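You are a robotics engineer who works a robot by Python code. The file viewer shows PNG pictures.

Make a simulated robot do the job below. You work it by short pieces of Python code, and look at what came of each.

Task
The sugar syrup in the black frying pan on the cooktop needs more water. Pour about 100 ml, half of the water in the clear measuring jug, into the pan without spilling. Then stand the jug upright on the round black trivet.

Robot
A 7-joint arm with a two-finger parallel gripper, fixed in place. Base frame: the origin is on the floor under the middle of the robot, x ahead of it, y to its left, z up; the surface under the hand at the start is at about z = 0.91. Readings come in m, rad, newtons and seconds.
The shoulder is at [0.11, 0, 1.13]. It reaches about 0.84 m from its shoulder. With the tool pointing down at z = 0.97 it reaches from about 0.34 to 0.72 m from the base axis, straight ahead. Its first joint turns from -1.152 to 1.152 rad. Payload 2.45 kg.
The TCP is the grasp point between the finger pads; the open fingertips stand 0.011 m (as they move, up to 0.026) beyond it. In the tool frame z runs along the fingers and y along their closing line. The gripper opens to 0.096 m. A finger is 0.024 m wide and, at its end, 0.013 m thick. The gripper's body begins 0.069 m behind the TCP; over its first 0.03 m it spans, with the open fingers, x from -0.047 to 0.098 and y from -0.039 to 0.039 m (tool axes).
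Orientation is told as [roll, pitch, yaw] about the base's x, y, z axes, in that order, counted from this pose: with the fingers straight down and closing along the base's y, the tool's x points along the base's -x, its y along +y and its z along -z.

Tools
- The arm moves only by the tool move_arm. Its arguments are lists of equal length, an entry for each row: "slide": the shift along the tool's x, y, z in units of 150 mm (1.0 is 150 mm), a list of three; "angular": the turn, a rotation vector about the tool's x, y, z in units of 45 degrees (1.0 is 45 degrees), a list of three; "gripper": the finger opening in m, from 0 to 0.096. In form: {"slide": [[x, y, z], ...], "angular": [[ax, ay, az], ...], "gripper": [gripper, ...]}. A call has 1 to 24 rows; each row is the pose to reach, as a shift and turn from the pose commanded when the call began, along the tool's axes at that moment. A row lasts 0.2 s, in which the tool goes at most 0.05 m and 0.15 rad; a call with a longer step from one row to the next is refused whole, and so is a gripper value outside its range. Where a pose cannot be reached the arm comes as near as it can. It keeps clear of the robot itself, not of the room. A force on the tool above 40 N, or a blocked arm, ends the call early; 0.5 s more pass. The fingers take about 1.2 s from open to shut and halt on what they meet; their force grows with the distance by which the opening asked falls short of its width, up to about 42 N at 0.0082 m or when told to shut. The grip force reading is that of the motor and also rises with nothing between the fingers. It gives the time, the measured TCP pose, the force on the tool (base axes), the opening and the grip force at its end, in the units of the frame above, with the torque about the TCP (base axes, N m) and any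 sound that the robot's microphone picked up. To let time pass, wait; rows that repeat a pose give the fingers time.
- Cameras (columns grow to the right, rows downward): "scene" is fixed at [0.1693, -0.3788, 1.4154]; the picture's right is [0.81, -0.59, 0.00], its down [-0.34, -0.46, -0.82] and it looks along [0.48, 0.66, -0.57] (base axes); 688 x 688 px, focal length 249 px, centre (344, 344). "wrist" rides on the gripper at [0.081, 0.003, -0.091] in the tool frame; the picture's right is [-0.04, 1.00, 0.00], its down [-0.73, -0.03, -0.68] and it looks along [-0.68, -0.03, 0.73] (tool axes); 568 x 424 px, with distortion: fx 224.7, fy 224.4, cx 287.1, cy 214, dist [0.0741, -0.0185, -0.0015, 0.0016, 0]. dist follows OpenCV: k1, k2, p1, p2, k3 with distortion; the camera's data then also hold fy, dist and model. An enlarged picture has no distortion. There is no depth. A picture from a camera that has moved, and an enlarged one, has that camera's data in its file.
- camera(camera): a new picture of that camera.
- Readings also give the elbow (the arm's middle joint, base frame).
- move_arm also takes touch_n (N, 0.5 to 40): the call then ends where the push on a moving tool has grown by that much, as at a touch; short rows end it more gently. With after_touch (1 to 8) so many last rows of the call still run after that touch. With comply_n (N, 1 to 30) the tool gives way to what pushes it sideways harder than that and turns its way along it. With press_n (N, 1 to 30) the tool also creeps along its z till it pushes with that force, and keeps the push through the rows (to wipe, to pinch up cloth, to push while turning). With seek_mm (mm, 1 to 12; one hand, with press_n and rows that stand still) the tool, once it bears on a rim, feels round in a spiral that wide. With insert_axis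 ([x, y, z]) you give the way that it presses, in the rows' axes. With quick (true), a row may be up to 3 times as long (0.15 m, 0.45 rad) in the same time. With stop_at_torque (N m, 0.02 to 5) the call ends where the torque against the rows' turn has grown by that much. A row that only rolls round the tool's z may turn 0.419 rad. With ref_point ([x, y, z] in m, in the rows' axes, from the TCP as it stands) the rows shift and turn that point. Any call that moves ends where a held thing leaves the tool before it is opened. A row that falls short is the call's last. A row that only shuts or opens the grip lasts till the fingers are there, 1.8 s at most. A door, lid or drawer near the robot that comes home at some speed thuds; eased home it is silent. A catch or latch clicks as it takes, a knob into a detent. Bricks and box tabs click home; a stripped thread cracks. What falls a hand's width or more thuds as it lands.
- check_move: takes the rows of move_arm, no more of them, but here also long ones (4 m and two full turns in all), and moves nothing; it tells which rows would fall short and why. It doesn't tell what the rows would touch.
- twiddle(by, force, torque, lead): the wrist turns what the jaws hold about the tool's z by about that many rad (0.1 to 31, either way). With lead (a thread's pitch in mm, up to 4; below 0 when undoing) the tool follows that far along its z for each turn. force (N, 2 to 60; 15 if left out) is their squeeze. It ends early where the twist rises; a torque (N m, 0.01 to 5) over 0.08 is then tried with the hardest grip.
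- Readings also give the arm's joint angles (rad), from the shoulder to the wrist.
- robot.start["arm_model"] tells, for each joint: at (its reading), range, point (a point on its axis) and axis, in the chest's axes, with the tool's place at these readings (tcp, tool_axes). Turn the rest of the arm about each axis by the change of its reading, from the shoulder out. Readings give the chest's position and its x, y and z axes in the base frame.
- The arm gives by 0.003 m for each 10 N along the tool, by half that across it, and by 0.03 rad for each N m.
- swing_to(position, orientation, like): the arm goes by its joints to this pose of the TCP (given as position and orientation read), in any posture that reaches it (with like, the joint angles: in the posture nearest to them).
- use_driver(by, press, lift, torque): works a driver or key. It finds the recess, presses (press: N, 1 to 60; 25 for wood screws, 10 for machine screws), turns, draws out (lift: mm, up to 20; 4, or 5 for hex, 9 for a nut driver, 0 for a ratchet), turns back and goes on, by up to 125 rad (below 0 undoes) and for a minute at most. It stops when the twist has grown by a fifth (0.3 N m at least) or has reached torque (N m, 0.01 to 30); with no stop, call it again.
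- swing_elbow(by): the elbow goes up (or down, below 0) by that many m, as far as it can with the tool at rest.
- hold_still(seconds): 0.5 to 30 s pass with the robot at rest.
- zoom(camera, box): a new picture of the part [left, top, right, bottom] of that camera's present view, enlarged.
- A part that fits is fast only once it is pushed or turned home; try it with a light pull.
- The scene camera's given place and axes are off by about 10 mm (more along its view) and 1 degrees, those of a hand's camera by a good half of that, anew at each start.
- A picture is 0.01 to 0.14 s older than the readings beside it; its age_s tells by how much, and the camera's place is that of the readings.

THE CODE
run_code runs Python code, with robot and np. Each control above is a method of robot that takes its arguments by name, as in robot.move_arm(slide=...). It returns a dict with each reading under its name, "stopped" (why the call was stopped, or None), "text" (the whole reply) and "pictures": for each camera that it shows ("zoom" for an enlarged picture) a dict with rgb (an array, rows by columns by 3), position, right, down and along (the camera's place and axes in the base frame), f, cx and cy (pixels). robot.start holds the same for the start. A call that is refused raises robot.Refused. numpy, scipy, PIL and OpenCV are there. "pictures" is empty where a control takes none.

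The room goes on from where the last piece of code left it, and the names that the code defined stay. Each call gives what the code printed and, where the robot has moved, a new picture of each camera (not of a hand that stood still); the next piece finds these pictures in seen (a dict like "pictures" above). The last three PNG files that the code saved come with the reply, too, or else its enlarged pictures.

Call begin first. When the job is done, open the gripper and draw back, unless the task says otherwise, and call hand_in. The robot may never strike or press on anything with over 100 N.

Request:
begin()

```text
The code runs in /workdir/runs/start0.
time: 0.0
position: [0.3891, 0.185, 1.3386]
orientation: [0.0, 0.001, 0.001]
wrist_force: [-0.2, 0.2, -1.0]
torque: [-0.02, -0.02, 0.03]
gripper_width: 0.0959
grasp_force: 0.1
joint angles: [-0.541, 0.087, 0.056, 1.213, -0.005, 1.841, 0.595]
elbow: [0.1572, 0.0292, 1.4485]
chest position: [0.1102, -0.0003, 1.1289]
chest axes: [[1.0, 0.0, 0.0], [0.0, 1.0, 0.0], [0.0, 0.0, 1.0]]
at 0 s; pictures: scene, wrist
```

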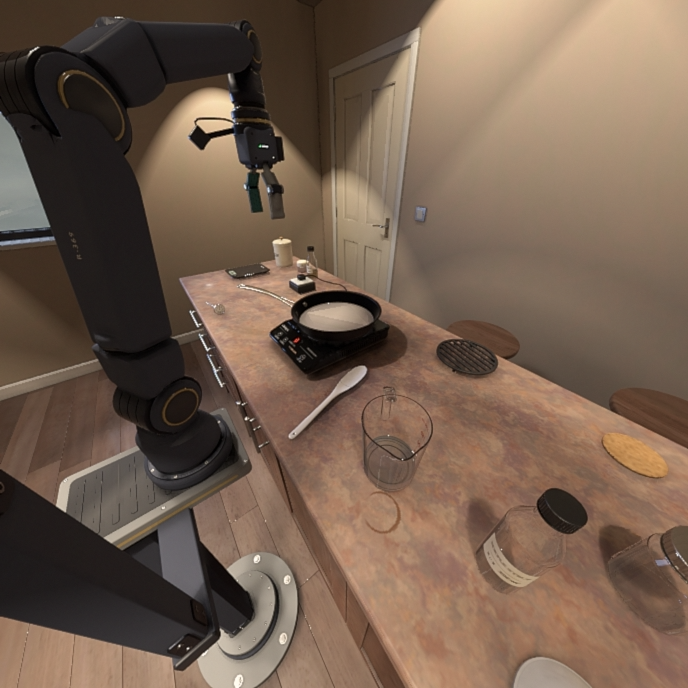

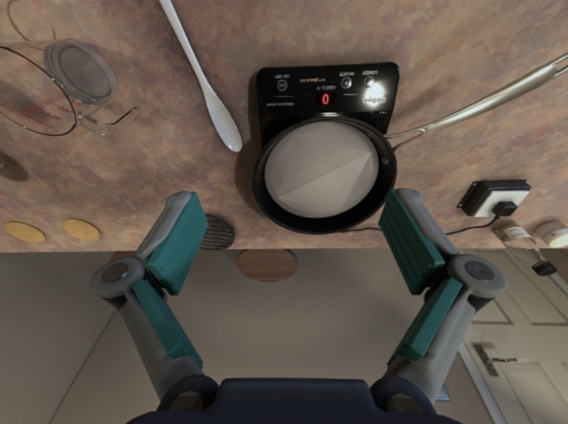

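```python
print(robot.start.keys())
for k,v in robot.start.items():
    if k!='pictures': print(k,v)
for k,p in robot.start['pictures'].items():
    print(k,{a:b for a,b in p.items() if a!='rgb'})
z1=robot.zoom(camera='scene',box=[335,370,465,500])
z2=robot.zoom(camera='scene',box=[230,230,510,410])
z3=robot.zoom(camera='wrist',box=[0,0,170,170])
```

```text
dict_keys(['stopped', 'text', 'time', 'position', 'orientation', 'wrist_force', 'torque', 'gripper_width', 'grasp_force', 'joint angles', 'elbow', 'chest position', 'chest axes', 'pictures', 'arm_model'])
stopped None
text time: 0.0
position: [0.3891, 0.185, 1.3386]
orientation: [0.0, 0.001, 0.001]
wrist_force: [-0.2, 0.2, -1.0]
torque: [-0.02, -0.02, 0.03]
gripper_width: 0.0959
grasp_force: 0.1
joint angles: [-0.541, 0.087, 0.056, 1.213, -0.005, 1.841, 0.595]
elbow: [0.1572, 0.0292, 1.4485]
chest position: [0.1102, -0.0003, 1.1289]
chest axes: [[1.0, 0.0, 0.0], [0.0, 1.0, 0.0], [0.0, 0.0, 1.0]]
time 0.0
position [0.3891, 0.185, 1.3386]
orientation [0.0, 0.001, 0.001]
wrist_force [-0.2, 0.2, -1.0]
torque [-0.02, -0.02, 0.03]
gripper_width 0.0959
grasp_force 0.1
joint angles [-0.541, 0.087, 0.056, 1.213, -0.005, 1.841, 0.595]
elbow [0.1572, 0.0292, 1.4485]
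chest position [0.1102, -0.0003, 1.1289]
chest axes [[1.0, 0.0, 0.0], [0.0, 1.0, 0.0], [0.0, 0.0, 1.0]]
arm_model {'at': [-0.54158, 0.08674, 0.05568, 1.21283, -0.00506, 1.8422, 0.59551], 'range': [[-1.11701, 1.11701], [-1.46608, 2.05949], [-2.56563, 2.56563], [0.03491, 2.56563], [-2.86234, 2.86234], [-2.00713, 2.00713], [-3.00197, 3.00197]], 'point': [[0.0, 0.0, -0.116], [0.0, 0.0, 0.0], [0.0072, 0.0043, 0.0964], [0.0468, 0.03, 0.3188], [0.1167, 0.0771, 0.3711], [0.2781, 0.1865, 0.4253], [0.2781, 0.1865, 0.3603]], 'axis': [[0.0, 0.0, -1.0], [-0.5154, 0.8569, 0.0], [0.0743, 0.0447, 0.9962], [-0.5621, 0.8271, 0.0048], [0.7975, 0.5404, 0.268], [-0.561, 0.8278, 0.0], [0.0, 0.0, -1.0]], 'slides': [False, False, False, False, False, False, False], 'tcp': [0.2781, 0.1865, 0.2087], 'tool_axes': [[-1.0, 0.0, 0.0], [0.0, 1.0, 0.0], [0.0, 0.0, -1.0]]}
scene {'position': array([ 0.1693, -0.3788,  1.4154]), 'right': array([ 0.8078, -0.5895,  0.    ]), 'down': array([-0.3372, -0.462 , -0.8203]), 'along': array([ 0.4836,  0.6626, -0.572 ]), 'f': 249.2, 'cx': 344.0, 'cy': 344.0, 'age_s': 0.038}
wrist {'position': array([0.3066, 0.1905, 1.4289]), 'right': array([0.04  , 0.9992, 0.0011]), 'down': array([ 0.7339, -0.0302,  0.6786]), 'along': array([ 0.6781, -0.0264, -0.7345]), 'f': 224.7, 'cx': 287.1, 'cy': 214.0, 'fy': 224.4, 'dist': array([ 0.0741, -0.0185, -0.0015,  0.0016,  0.    ]), 'model': 'radial', 'age_s': 0.033}
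at 0 s; pictures: 002_zoom.png, 003_zoom.png, 004_zoom.png
```

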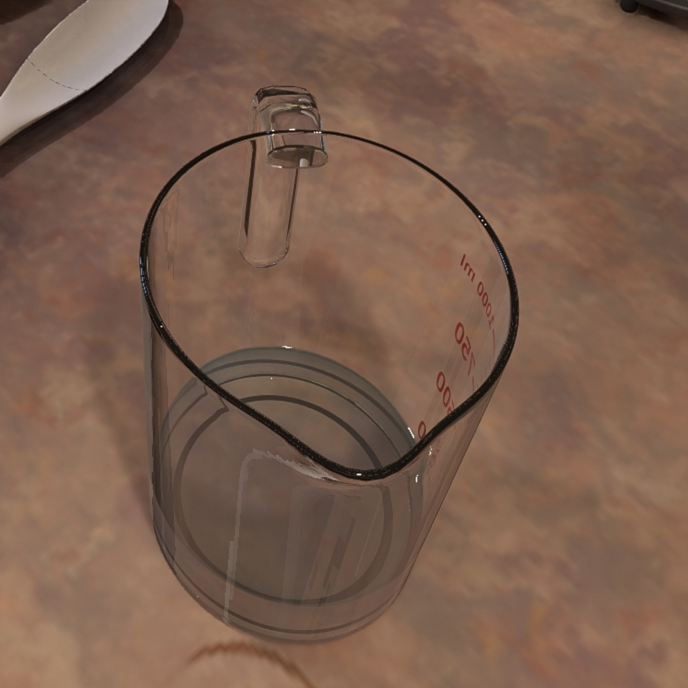

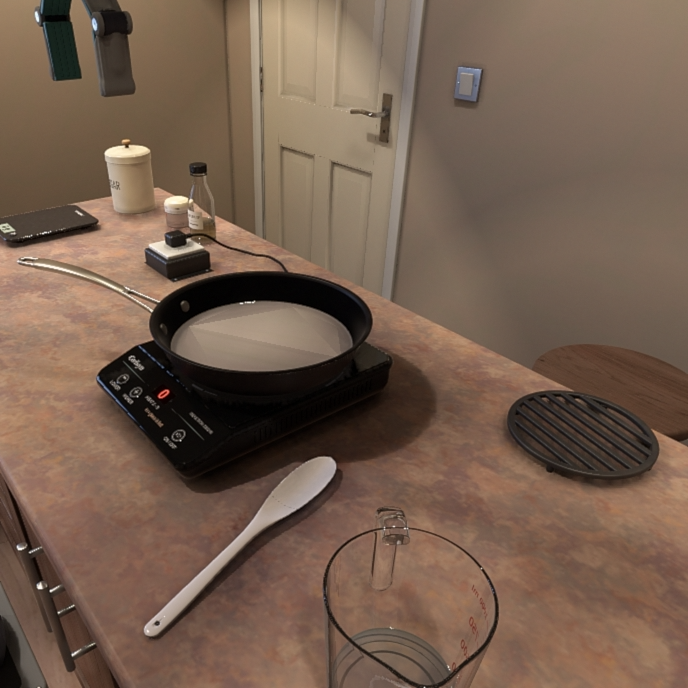

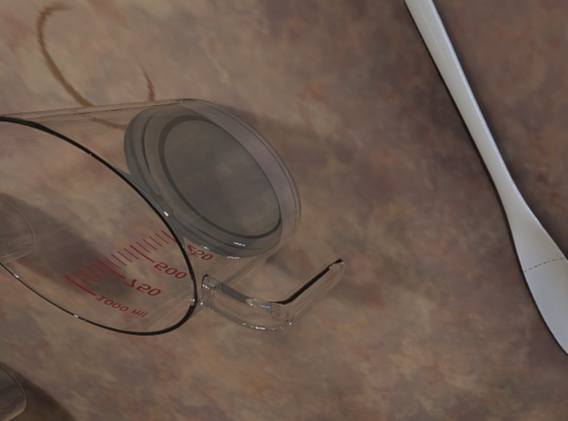

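```python
import cv2
from scipy.spatial.transform import Rotation as Rot, Slerp
from PIL import Image, ImageDraw
np.set_printoptions(precision=4,suppress=True,linewidth=150)
R0=np.diag([-1.,1,-1])
def Rof(o): return Rot.from_euler('xyz',o).as_matrix()@R0
def oof(R): return Rot.from_matrix(R@R0.T).as_euler('xyz')
def ray(p,u,v):
    if 'dist' in p and p.get('dist') is not None:
        K=np.array([[p['f'],0,p['cx']],[0,p.get('fy',p['f']),p['cy']],[0,0,1.]])
        x,y=cv2.undistortPoints(np.array([[[u,v]]],float),K,np.array(p['dist'],float))[0,0]
    else:
        x,y=(u-p['cx'])/p['f'],(v-p['cy'])/p['f']
    d=np.array(p['along'])+x*np.array(p['right'])+y*np.array(p['down'])
    return np.array(p['position']),d/np.linalg.norm(d)
def onz(p,u,v,z):
    o,d=ray(p,u,v); return o+d*(z-o[2])/d[2]
def proj(p,P):
    P=np.atleast_2d(P)-np.array(p['position'])
    c=np.stack([P@p['right'],P@p['down'],P@p['along']],1)
    K=np.array([[p['f'],0,p['cx']],[0,p.get('fy',p['f']),p['cy']],[0,0,1.]])
    d=np.array(p['dist'],float) if p.get('dist') is not None else np.zeros(5)
    return cv2.projectPoints(c,np.zeros(3),np.zeros(3),K,d)[0][:,0]
def tri(*obs):
    A=np.zeros((3,3));b=np.zeros(3);rs=[]
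    for p,u,v in obs:
        o,d=ray(p,u,v);M=np.eye(3)-np.outer(d,d);A+=M;b+=M@o;rs.append((o,M))
    X=np.linalg.solve(A,b)
    return X,[round(float(np.linalg.norm(M@(X-o))),4) for o,M in rs]
S0=robot.start['pictures']['scene'];W0=robot.start['pictures']['wrist']
Z1=z1['pictures']['zoom'];Z2=z2['pictures']['zoom'];Z3=z3['pictures']['zoom']
print({a:b for a,b in Z1.items() if a!='rgb'})
print('handle tip',tri((Z1,263,264),(Z3,340,263)))
print('handle root',tri((Z1,297,158),(Z3,207,290)))
print('jug bottom',tri((Z1,284,502),(Z3,220,175)))
print('spoon tip',tri((S0,364,368),(W0,238,151)))
print('display',tri((S0,297,341),(W0,325,99)))
print('pan liquid',tri((S0,337,317),(W0,321,168)))
print('trivet',onz(S0,467,357,0.925))
for uv in [(141,265),(518,300),(290,130),(365,476)]:
    print(uv,onz(Z1,*uv,1.06))
for n,uv in dict(bottle=(505,570),jar=(650,600),coaster=(635,455),plate=(550,680),spoonend=(292,436)).items(): print(n,onz(S0,*uv,0.91))
```

```text
{'position': array([ 0.1693, -0.3788,  1.4154]), 'right': array([ 0.8078, -0.5895,  0.    ]), 'down': array([-0.3372, -0.462 , -0.8203]), 'along': array([ 0.4836,  0.6626, -0.572 ]), 'f': 1318.7, 'cx': 47.6, 'cy': -137.6, 'age_s': 0.038}
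handle tip (array([ 0.4652, -0.1282,  0.9317]), [0.0053, 0.0053])
handle root (array([ 0.4442, -0.1559,  1.0385]), [0.004, 0.004])
jug bottom (array([ 0.405 , -0.2043,  0.9094]), [0.0064, 0.0064])
spoon tip (array([0.5657, 0.0599, 0.915 ]), [0.0001, 0.0001])
display (array([0.4447, 0.2582, 0.956 ]), [0.0013, 0.0013])
pan liquid (array([0.5876, 0.2529, 0.9931]), [0.0124, 0.0124])
trivet [ 0.8591 -0.1016  0.925 ]
(141, 265) [ 0.3585 -0.1715  1.06  ]
(518, 300) [ 0.4471 -0.2529  1.06  ]
(290, 130) [ 0.4406 -0.1572  1.06  ]
(365, 476) [ 0.3635 -0.2649  1.06  ]
bottle [ 0.438  -0.4315  0.91  ]
jar [ 0.5727 -0.5702  0.91  ]
coaster [ 0.8576 -0.5037  0.91  ]
plate [ 0.3791 -0.5136  0.91  ]
spoonend [ 0.2794 -0.0235  0.91  ]
at 0 s; pictures: none, as the robot has not moved
```

```python
class St: pass
st=St(); st.p=np.array(robot.start['position']); st.R=Rof([0,0,0]); st.g=0.096; st.last=robot.start
def rows_for(poses,p0=None,R0_=None):
    p0=st.p if p0 is None else p0; Rr=st.R if R0_ is None else R0_
    sl=[(Rr.T@(p-p0)/0.15).tolist() for p,R in poses]
    an=[(Rot.from_matrix(Rr.T@R).as_rotvec()/(np.pi/4)).tolist() for p,R in poses]
    return sl,an
def interp(p0,Ra,p1,Rb,v=0.03,w=0.1,smooth=True):
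    d=np.linalg.norm(p1-p0); rv=Rot.from_matrix(Ra.T@Rb).as_rotvec(); a=np.linalg.norm(rv)
    k=1.5 if smooth else 1
    n=max(1,int(np.ceil(k*max(d/v,a/w))))
    out=[]
    for i in range(1,n+1):
        t=i/n; s=t*t*(3-2*t) if smooth else t
        out.append((p0+(p1-p0)*s,Ra@Rot.from_rotvec(rv*s).as_matrix()))
    return out
def brief(r):
    print('t',r['time'],'p',r['position'],'o',r['orientation'],'F',r['wrist_force'],'T',r['torque'],'w',r['gripper_width'],r['grasp_force'],'q',r['joint angles'],'stop',r['stopped'])
def run(poses,g=None,verbose=True,**kw):
    if g is not None: st.g=g
    for i in range(0,len(poses),24):
        ch=poses[i:i+24]; sl,an=rows_for(ch)
        r=robot.move_arm(slide=sl,angular=an,gripper=[st.g]*len(ch),**kw); st.last=r
        if r['stopped']:
            print('STOPPED',r['text']); st.p=np.array(r['position']); st.R=Rof(r['orientation']); return r
        st.p,st.R=ch[-1]
    if verbose: brief(r)
    return r
def goto(p,R=None,g=None,v=0.04,w=0.12,**kw):
    R=st.R if R is None else R
    return run(interp(st.p,st.R,np.array(p,float),R,v,w),g,**kw)
def check(poses):
    sl,an=rows_for(poses); r=robot.check_move(slide=sl,angular=an,gripper=[st.g]*len(poses)); print(r['text']); return r
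r=goto([0.39,-0.20,1.22])
print(r['text'])
Wa=r['pictures']['wrist']
```

```text
t 3.7 p [0.3899, -0.1989, 1.2206] o [0.0, 0.001, 0.001] F [1.0, -0.7, 0.4] T [-0.03, -0.04, 0.02] w 0.0959 0.1 q [0.03, 0.063, -0.623, 1.66, 0.037, 1.433, -0.658] stop None
time: 3.7
position: [0.3899, -0.1989, 1.2206]
orientation: [0.0, 0.001, 0.001]
wrist_force: [1.0, -0.7, 0.4]
torque: [-0.03, -0.04, 0.02]
gripper_width: 0.0959
grasp_force: 0.1
joint angles: [0.03, 0.063, -0.623, 1.66, 0.037, 1.433, -0.658]
elbow: [0.1523, -0.0199, 1.4482]
joints allow a turn about the tool's z of: [3.665, -2.269]
chest position: [0.1102, -0.0003, 1.1289]
chest axes: [[1.0, 0.0, 0.0], [0.0, 1.0, 0.0], [0.0, 0.0, 1.0]]
Traceback (most recent call last):
  File "code3", line 37, in <module>
    Wa=r['pictures']['wrist']
       ~~~~~~~~~~~~~^^^^^^^^^
KeyError: 'wrist'
at 4 s; pictures: scene, wrist
```

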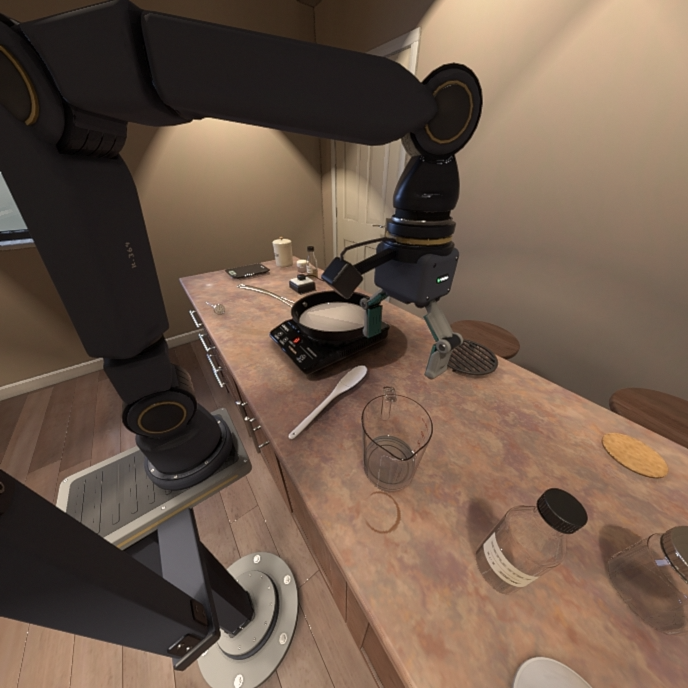

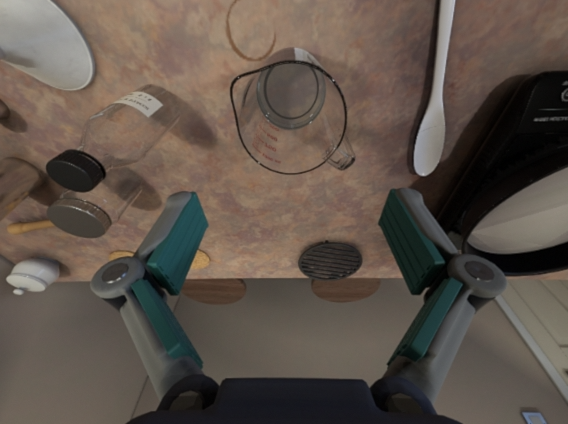

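```python
Wa=seen['wrist']
def zoom(cam,box):
    return robot.zoom(camera=cam,box=box)['pictures']['zoom']
Za=zoom('wrist',[200,40,387,180])
Zt=zoom('wrist',[280,220,387,300])
Zts=zoom('scene',[425,315,510,400])
for s in [2,5,5,10]:
    r=robot.hold_still(seconds=s); print(r['wrist_force'],r['torque'])
print(r['text'])
```

```text
[-0.2, 0.4, 0.1] [-0.01, 0.01, 0.01]
[0.6, 0.1, 0.3] [0.0, 0.02, 0.02]
[-0.4, 0.2, 0.2] [0.0, -0.03, -0.03]
[0.1, 0.0, 0.3] [0.0, -0.04, 0.03]
time: 25.7
position: [0.3899, -0.1987, 1.2207]
orientation: [0.0, 0.001, 0.001]
wrist_force: [0.1, 0.0, 0.3]
mean force: [-0.09, -0.05, 0.0]
torque: [0.0, -0.04, 0.03]
gripper_width: 0.0959
grasp_force: 0.0
joint angles: [0.03, 0.061, -0.623, 1.66, 0.037, 1.433, -0.656]
elbow: [0.1523, -0.0199, 1.4482]
chest position: [0.1102, -0.0003, 1.1289]
chest axes: [[1.0, 0.0, 0.0], [0.0, 1.0, 0.0], [0.0, 0.0, 1.0]]
at 26 s; pictures: scene, wrist, 007_zoom.png, 008_zoom.png, 009_zoom.png
```

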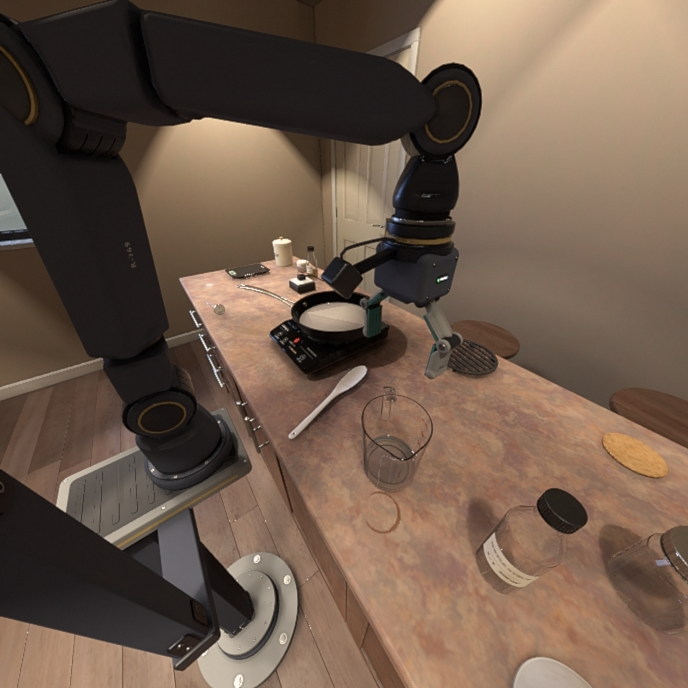

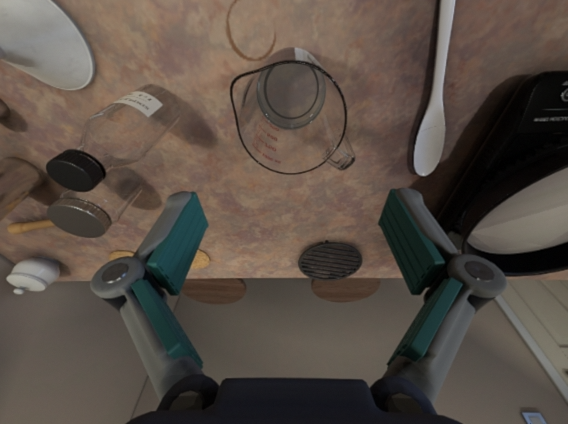

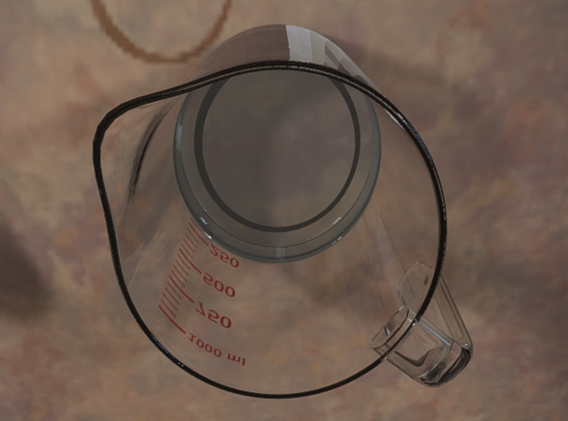

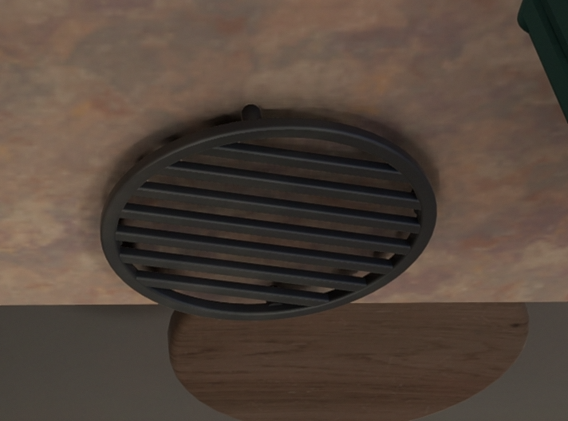

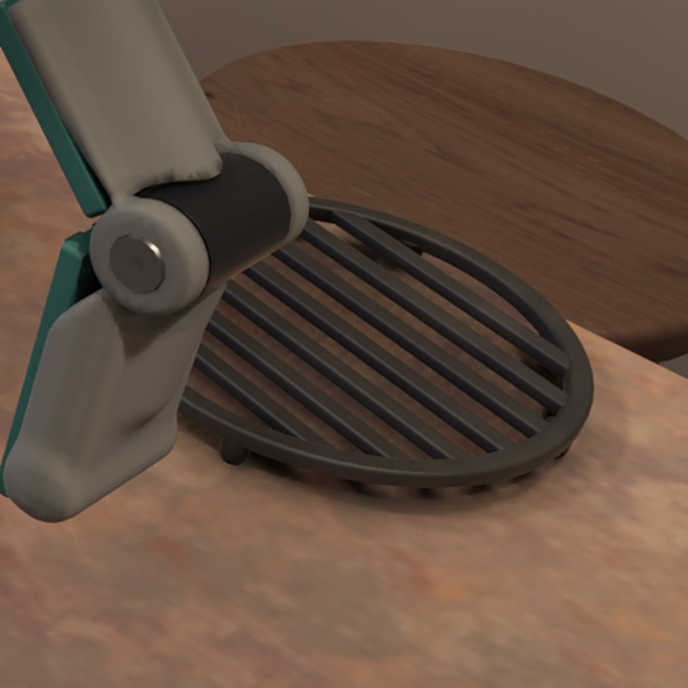

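```python
AM=robot.start['arm_model']; CH=np.array(robot.start['chest position'])
def fk(q,full=False):
    T=np.eye(4);pts=[];axs=[]
    for i in range(7):
        a=np.array(AM['axis'][i]);a=a/np.linalg.norm(a);p=np.array(AM['point'][i])
        pts.append(T[:3,:3]@p+T[:3,3]+CH);axs.append(T[:3,:3]@a)
        R=Rot.from_rotvec(a*(q[i]-AM['at'][i])).as_matrix();M=np.eye(4);M[:3,:3]=R;M[:3,3]=p-R@p
        T=T@M
    P=T[:3,:3]@np.array(AM['tcp'])+T[:3,3]+CH; R=T[:3,:3]@np.array(AM['tool_axes']).T
    return (P,R,np.array(pts),np.array(axs)) if full else (P,R)
print(fk(r['joint angles']))
r=goto([0.37,-0.10,1.14],Rof([0,0,np.radians(-33)]))
robot.hold_still(seconds=0.5)
Wb=robot.camera(camera='wrist')['pictures']['wrist']
uv=proj(Wb,[0.43,-0.17,1.0])[0];print(uv)
Zb=zoom('wrist',[int(uv[0]-130),int(uv[1]-100),int(uv[0]+130),int(uv[1]+95)])
uv=proj(Wb,[0.455,-0.14,1.0])[0];print(uv)
Zb2=zoom('wrist',[int(uv[0]-70),int(uv[1]-55),int(uv[0]+70),int(uv[1]+50)])
```

```text
(array([ 0.3889, -0.1991,  1.2191]), array([[-1.    ,  0.0015,  0.    ],
       [ 0.0015,  1.    ,  0.0014],
       [-0.    ,  0.0014, -1.    ]]))
t 27.8 p [0.3693, -0.0986, 1.1402] o [-0.001, 0.002, -0.575] F [-0.1, 0.2, 1.0] T [0.0, -0.02, 0.0] w 0.0959 0.1 q [-0.098, -0.119, -0.422, 2.1, -0.054, 1.152, 0.274] stop None
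[267.9282 191.6757]
[298.1569 193.5977]
at 28 s; pictures: scene, wrist, 018_zoom.png, 019_zoom.png
```

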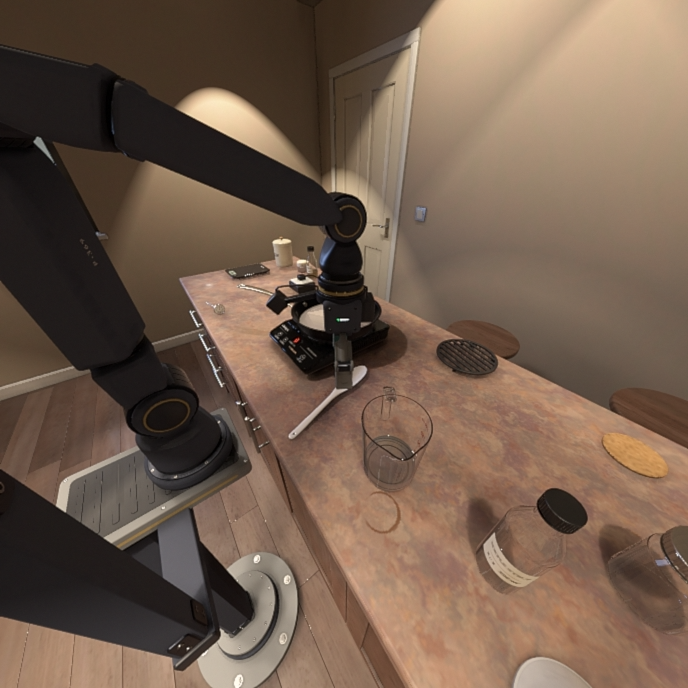

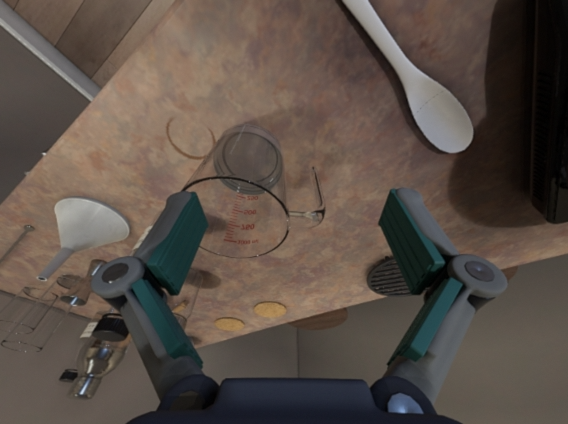

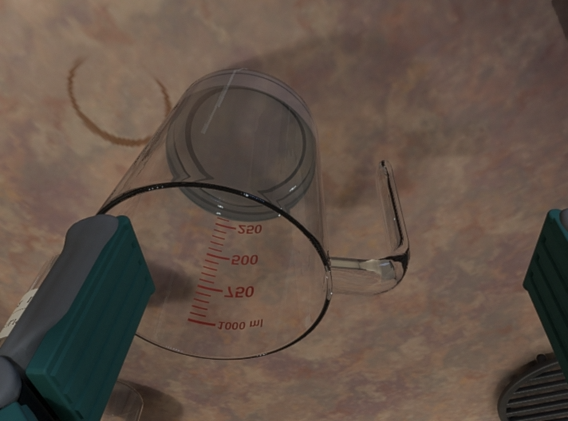

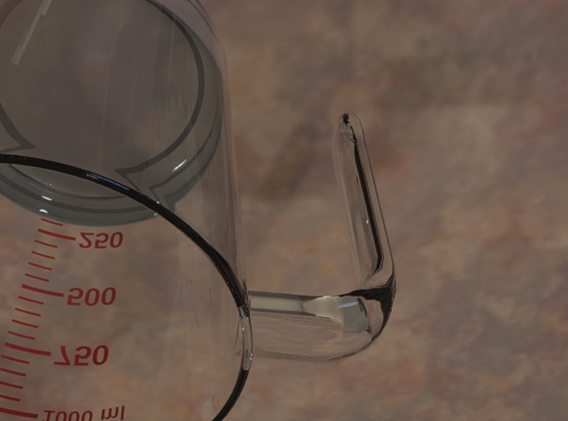

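```python
from scipy.optimize import least_squares
def snap(p,pts,rad=5):
    g=cv2.GaussianBlur(p['rgb'].astype(np.float32).mean(2),(0,0),1.2);out=[]
    for u,v in pts:
        u,v=int(u),int(v);sub=g[max(v-rad,0):v+rad+1,max(u-rad,0):u+rad+1]
        j,i=np.unravel_index(sub.argmin(),sub.shape);out.append((max(u-rad,0)+i,max(v-rad,0)+j))
    return out
rimA=snap(Za,[(280,66),(330,72),(380,98),(420,145),(441,200),(440,260),(360,375),(320,392),(270,397),(220,388),(175,360),(140,315)],3)
rimB=snap(Zb,[(140,191),(180,184),(230,192),(280,215),(315,250),(325,305),(300,340),(260,355),(210,357),(165,347)],3)
rimC=snap(Z3,[(20,121),(70,141),(120,178),(165,222),(193,275),(185,318),(150,333),(100,328),(50,303)],3)
rimS=snap(Z1,[(143,265),(160,198),(210,150),(260,134),(340,135),(400,152),(460,190),(500,245),(516,310),(150,310)],3)
def res(x,sets):
    out=[]
    for p,pts in sets:
        for u,v in pts:
            P=onz(p,u,v,x[2]);out.append(np.hypot(P[0]-x[0],P[1]-x[1])-x[3])
    return np.array(out)
for sets in ([(Za,rimA),(Zb,rimB)],[(Za,rimA),(Zb,rimB),(Z3,rimC)],[(Za,rimA),(Zb,rimB),(Z1,rimS)]):
    f=least_squares(res,[0.405,-0.205,1.06,0.06],args=(sets,));print(f.x,np.abs(f.fun).max())
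print('tip',tri((Za,417,264),(Zb2,348,113),(Z3,340,262)))
print('spout',onz(Za,104,120,1.055))
r=goto([0.50,-0.12,1.16],Rof([0,0,np.radians(-90)]))
robot.hold_still(seconds=0.5)
Wc=robot.camera(camera='wrist')['pictures']['wrist']
uv=proj(Wc,[0.43,-0.17,1.0])[0];print(uv)
Zc=zoom('wrist',[int(uv[0]-130),int(uv[1]-100),int(uv[0]+130),int(uv[1]+95)])
```

```text
[ 0.4092 -0.1945  1.0615  0.0592] 0.0011960564848476907
[ 0.407  -0.1939  1.0606  0.0592] 0.008563733532059352
[ 0.412  -0.1997  1.0542  0.061 ] 0.005560016187454227
tip (array([ 0.4603, -0.1175,  0.9458]), [0.0036, 0.0027, 0.0053])
spout [ 0.3651 -0.2496  1.055 ]
t 31.1 p [0.4989, -0.1198, 1.1602] o [0.002, 0.005, -1.573] F [0.1, 0.0, 0.3] T [-0.02, -0.04, -0.01] w 0.0959 0.1 q [-0.112, 0.305, -0.524, 1.58, 0.161, 1.3, 1.138] stop None
[231.1875 155.4072]
at 32 s; pictures: scene, wrist, 024_zoom.png
```

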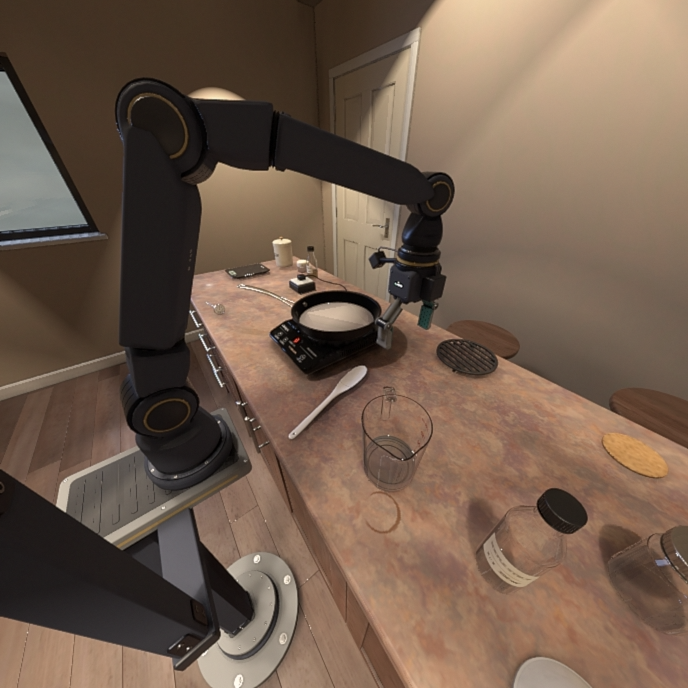

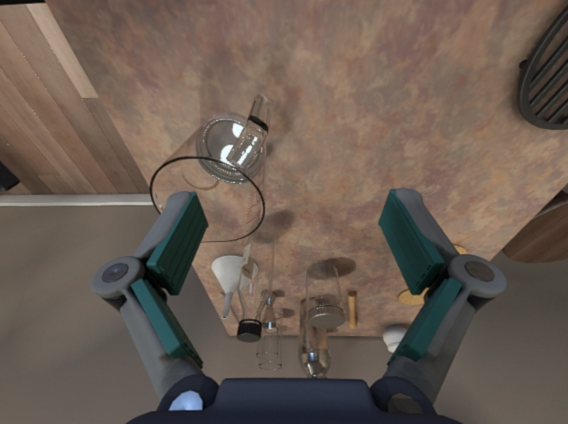

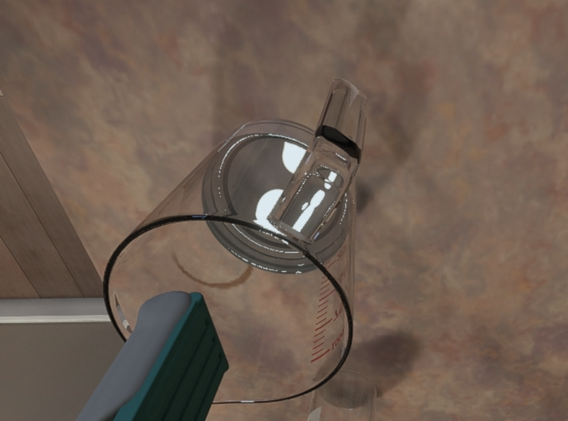

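```python
def ortho(p,z=0.91,x0=0.25,x1=0.95,y0=-0.55,y1=0.45,res=0.001):
    xs=np.arange(x0,x1,res);ys=np.arange(y0,y1,res)
    X,Y=np.meshgrid(xs,ys,indexing='ij');P=np.stack([X.ravel(),Y.ravel(),np.full(X.size,z)],1)
    Q=P-p['position'];dep=Q@p['along'];x=Q@p['right']/dep;y=Q@p['down']/dep
    r2=x*x+y*y
    if p.get('dist') is not None:
        k1,k2,p1,p2,_=p['dist'];f=1+k1*r2+k2*r2*r2
        x,y=x*f+2*p1*x*y+p2*(r2+2*x*x),y*f+p1*(r2+2*y*y)+2*p2*x*y
    u=(p['f']*x+p['cx']);v=(p.get('fy',p['f'])*y+p['cy'])
    bad=(dep<0.01)|(r2>3.0);u[bad]=-10
    return cv2.remap(p['rgb'],u.reshape(X.shape).astype(np.float32),v.reshape(X.shape).astype(np.float32),cv2.INTER_CUBIC)
views=dict(a=Wa,b=Wb,c=Wc,o=W0,s=S0)
O={k:ortho(v) for k,v in views.items()}
def feat(im):
    f=im.astype(np.float32)+1;g=np.log(f)
    g=cv2.GaussianBlur(g,(0,0),1.5)-cv2.GaussianBlur(g,(0,0),10);return g
FT={k:feat(v) for k,v in O.items()}
def good(im):
    f=im.astype(float);return (f[...,0]>60)&(f[...,0]>f[...,2]*1.08)&(f[...,0]>f[...,1])
GD={k:good(v) for k,v in O.items()}
matches=[];h=24;sr=22
ks=list(views)
for ia,a in enumerate(ks):
  for b in ks[ia+1:]:
    n=0
    for i in range(60,640,25):
      for j in range(60,940,25):
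        if GD[a][i-h:i+h,j-h:j+h].mean()<0.99 or GD[b][i-h:i+h,j-h:j+h].mean()<0.99: continue
        m=cv2.matchTemplate(FT[b][i-h-sr:i+h+sr,j-h-sr:j+h+sr],FT[a][i-h:i+h,j-h:j+h],cv2.TM_CCOEFF_NORMED)
        _,mx,_,(dj,di)=cv2.minMaxLoc(m)
        if mx<0.7 or not(0<di<2*sr and 0<dj<2*sr): continue
        fi=0.5*(m[di-1,dj]-m[di+1,dj])/(m[di-1,dj]-2*m[di,dj]+m[di+1,dj]);fj=0.5*(m[di,dj-1]-m[di,dj+1])/(m[di,dj-1]-2*m[di,dj]+m[di,dj+1])
        Pa=np.array([0.25+i*.001,-0.55+j*.001,0.91]);Pb=Pa+np.array([di+fi-sr,dj+fj-sr,0])*.001
        matches.append((a,b,Pa,Pb));n+=1
    ms=[m[3]-m[2] for m in matches if m[0]==a and m[1]==b]
    print(a,b,n,np.median(ms,0) if n else '')
Image.fromarray(np.vstack([np.hstack([O['a'],O['b']]),np.hstack([O['c'],O['s']])])).resize((1400,980)).save('ortho.png')
```

```text
a b 133 [ 0.0013 -0.0035  0.    ]
a c 138 [ 0.0033 -0.0082  0.    ]
a o 137 [-0.014   0.0011  0.    ]
a s 208 [ 0.0023 -0.0047  0.    ]
b c 111 [ 0.0035 -0.005   0.    ]
b o 156 [-0.0147  0.006   0.    ]
b s 180 [ 0.0027 -0.0018  0.    ]
c o 98 [-0.0158  0.008   0.    ]
c s 142 [-0.0022  0.0016  0.    ]
o s 134 [ 0.0125 -0.005   0.    ]
at 32 s; pictures: ortho.png
```

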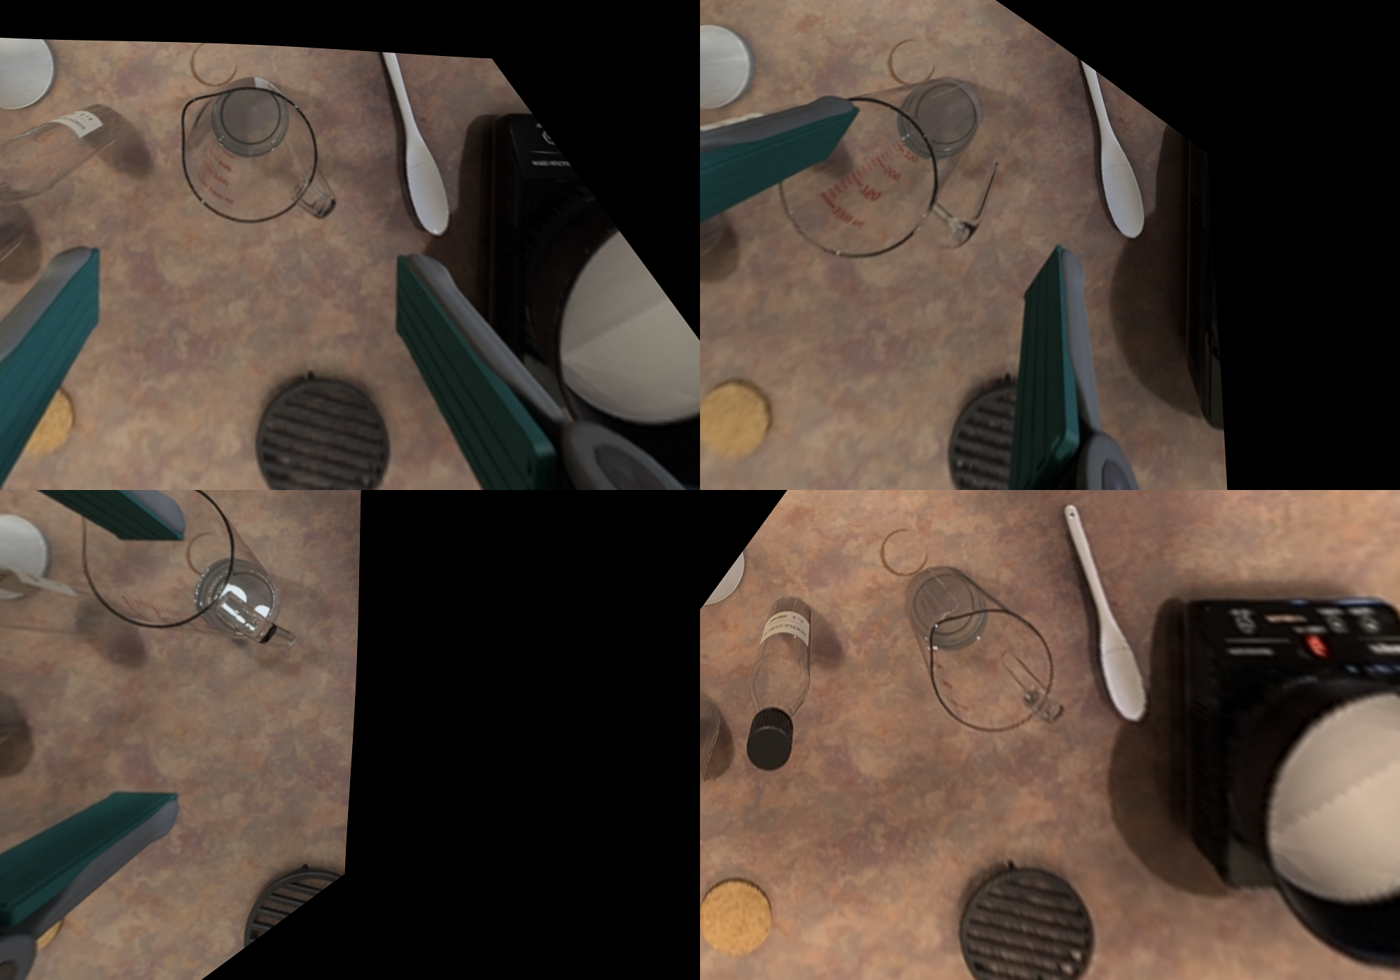

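```python
def corr(p,x):
    C=np.stack([p['right'],p['down'],p['along']],1);q=dict(p)
    q['position']=p['position']+C@x[:3];C2=C@Rot.from_rotvec(x[3:6]).as_matrix()
    q['right'],q['down'],q['along']=C2.T;return q
def solve_cal(matches,views):
    groups={}
    for a,b,Pa,Pb in matches: groups.setdefault((a,b),[]).append((Pa,Pb))
    def camc(p,P):
        return (P-p['position'])@np.stack([p['right'],p['down'],p['along']],1)
    G=[(a,b,camc(views[a],np.array([m[0] for m in ms])),camc(views[b],np.array([m[1] for m in ms]))) for (a,b),ms in groups.items()]
    def hit(k,c,x):
        p=corr(views[k],x[6:12] if k=='s' else x[:6]);d=c@np.stack([p['right'],p['down'],p['along']],0)
        return p['position']+d*((x[12]-p['position'][2])/d[:,2])[:,None]
    def rs(x):
        o=[((hit(a,ca,x)-hit(b,cb,x))[:,:2]/0.001).ravel() for a,b,ca,cb in G]
        o.append(x[:3]/0.005*5);o.append(x[3:6]/0.01*5);o.append(x[6:9]/0.01*5);o.append(x[9:12]/0.017*5);o.append([(x[12]-0.91)/0.005*5])
        return np.concatenate(o)
    f=least_squares(rs,np.r_[np.zeros(12),0.91],loss='soft_l1');print(f.x,np.median(np.abs(f.fun)),np.percentile(np.abs(f.fun),90));return f.x
CAL=solve_cal(matches,views)
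cw=lambda p:corr(p,CAL[:6]);cs=lambda p:corr(p,CAL[6:12])
rimD=snap(Zc,[(106,290),(120,247),(160,224),(210,217),(270,230),(320,265),(345,305),(348,345),(325,380),(280,398)],3)
for sets in ([(cw(Za),rimA),(cw(Zb),rimB),(cw(Zc),rimD)],[(cw(Za),rimA),(cw(Zb),rimB),(cw(Zc),rimD),(cw(Z3),rimC),(cs(Z1),rimS)]):
    f=least_squares(res,[0.405,-0.205,1.06,0.06],args=(sets,));print(f.x,np.abs(f.fun).max())
JR=f.x
print('tip',tri((cw(Za),417,264),(cw(Zb2),348,113),(cw(Z3),340,262),(cw(Zc),351,85),(cs(Z1),263,264)))
print('root',tri((cw(Za),392,330),(cw(Zc),290,230),(cs(Z1),297,156)))
print('spout',tri((cw(Za),104,120),(cs(Z1),365,476)))
```

```text
[-0.0046 -0.0051  0.0008 -0.0096  0.0095 -0.0232 -0.0059 -0.0029  0.0151 -0.0042  0.0074 -0.0011  0.9136] 0.6935462367163303 2.106191190035922
[ 0.4086 -0.199   1.0575  0.0599] 0.0012032849647808028
[ 0.4088 -0.1989  1.058   0.0595] 0.0020082666589824535
tip (array([ 0.4653, -0.1232,  0.938 ]), [0.0017, 0.0045, 0.0028, 0.0003, 0.0035])
root (array([ 0.444 , -0.1524,  1.047 ]), [0.0009, 0.0004, 0.0008])
spout (array([ 0.3649, -0.2543,  1.0576]), [0.001, 0.001])
at 32 s; pictures: none, as the robot has not moved
```

```python
JC=np.array([0.4087,-0.199,0.9136]);ha=np.radians(52.8);H=np.array([np.cos(ha),np.sin(ha),0]);N=np.array([np.sin(ha),-np.cos(ha),0]);EZ=np.array([0,0,1.])
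def onplane(p,u,v,off):
    o,d=ray(p,u,v);t=(off-(o-JC)@N)/(d@N);P=o+t*d;return np.array([(P-JC)@H,P[2]])
for nm,uv in dict(tip=(348,113),outer_mid=(378,200),inner_mid=(352,200),inner_bend=(362,280),outer_bend=(395,290),root_low=(250,291),root_up=(250,310),up2=(330,315)).items():
    print(nm,onplane(cw(Zb2),*uv,-0.009),onplane(cw(Zb2),*uv,0))
print('width',np.linalg.norm(onz(cw(Zc),269,219,1.048)-onz(cw(Zc),310,242,1.048)),np.linalg.norm(onz(cw(Za),374,348,1.048)-onz(cw(Za),410,308,1.048)))
panW=[(253,182),(265,150),(290,125),(325,114),(360,121),(386,141),(397,170),(388,202),(360,226),(320,234),(285,229),(262,208)]
panS=[(150,321),(165,295),(200,277),(260,271),(320,277),(360,295),(373,320),(355,349),(310,367),(250,372),(195,364),(162,345)]
f=least_squares(res,[0.58,0.25,1.02,0.13],args=([(cw(W0),panW),(cs(Z2),panS)],));print('pan',f.x,np.abs(f.fun).max());PAN=f.x
liqW=[(265,176),(275,148),(297,128),(325,121),(355,129),(373,146),(379,168),(370,194),(345,212),(315,218),(285,210),(270,194)]
liqS=[(171,340),(185,320),(215,306),(260,301),(310,309),(340,322),(352,340)]
f=least_squares(res,[0.58,0.25,1.0,0.1],args=([(cw(W0),liqW),(cs(Z2),liqS)],));print('liq',f.x,np.abs(f.fun).max())
trW=[(102,240),(125,180),(190,137),(280,119),(370,135),(425,175),(436,215),(400,272),(330,308),(250,319),(160,303),(115,273)]
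trS=[(507,412),(525,395),(560,390),(610,401),(645,422),(659,447),(648,468),(605,476),(560,467),(522,443)]
f=least_squares(res,[0.85,-0.1,0.93,0.08],args=([(cw(Zt),trW),(cs(Z2),trS)],));print('trivet',f.x,np.abs(f.fun).max())
print('foot',tri((cw(Zt),252,108),(cs(Zts),234,460)))
print('panhandle end',tri((cw(W0),566,62),(cs(Z2),30,261)))
```

```text
tip [0.0955 0.9441] [0.0979 0.9292]
outer_mid [0.1011 0.9953] [0.1038 0.9831]
inner_mid [0.0927 0.9961] [0.095  0.9838]
inner_bend [0.0925 1.034 ] [0.0948 1.0238]
outer_bend [0.1016 1.0376] [0.1043 1.0276]
root_low [0.0604 1.041 ] [0.061  1.0311]
root_up [0.0604 1.0486] [0.061  1.0392]
up2 [0.0823 1.0491] [0.0841 1.0397]
width 0.02044862679421395 0.02168241378428278
pan [0.6016 0.2562 1.0281 0.1516] 0.006117158773318809
liq [0.6018 0.2556 0.9866 0.1282] 0.006669716656301561
trivet [ 0.8711 -0.0867  0.9215  0.0934] 0.0031299297554998468
foot (array([ 0.7982, -0.0984,  0.894 ]), [0.0008, 0.0008])
panhandle end (array([0.3834, 0.5389, 1.0617]), [0.0028, 0.0028])
at 32 s; pictures: none, as the robot has not moved
```

```python
r=goto([0.64,-0.09,1.12],Rof([0,np.radians(-10),0]))
robot.hold_still(seconds=0.5)
Wd=robot.camera(camera='wrist')['pictures']['wrist']
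uv=proj(Wd,[0.86,-0.09,0.93])[0];print(uv)
Zd=zoom('wrist',[int(uv[0]-80),int(uv[1]-60),int(uv[0]+80),int(uv[1]+60)])
r=goto([0.58,0.12,1.20],Rof([0,0,np.radians(75)]))
robot.hold_still(seconds=0.5)
We=robot.camera(camera='wrist')['pictures']['wrist']
uv=proj(We,[0.595,0.25,1.02])[0];print(uv)
Ze=zoom('wrist',[int(uv[0]-160),int(uv[1]-130),int(uv[0]+160),int(uv[1]+110)])
```

```text
t 36.0 p [0.6395, -0.0881, 1.1196] o [0.0, -0.172, 0.001] F [0.0, 0.3, 0.9] T [0.01, 0.02, 0.0] w 0.0959 0.1 q [0.093, 0.602, -0.147, 1.222, 0.129, 1.155, -0.25] stop None
[289.9639 203.5219]
t 40.3 p [0.5781, 0.1217, 1.2009] o [-0.003, 0.004, 1.307] F [-0.5, 0.7, 0.2] T [-0.02, 0.0, 0.02] w 0.0959 0.1 q [-0.164, 0.532, 0.164, 1.061, -0.087, 1.555, -0.998] stop None
[302.0321 193.7744]
at 41 s; pictures: scene, wrist, 029_zoom.png, 033_zoom.png
```

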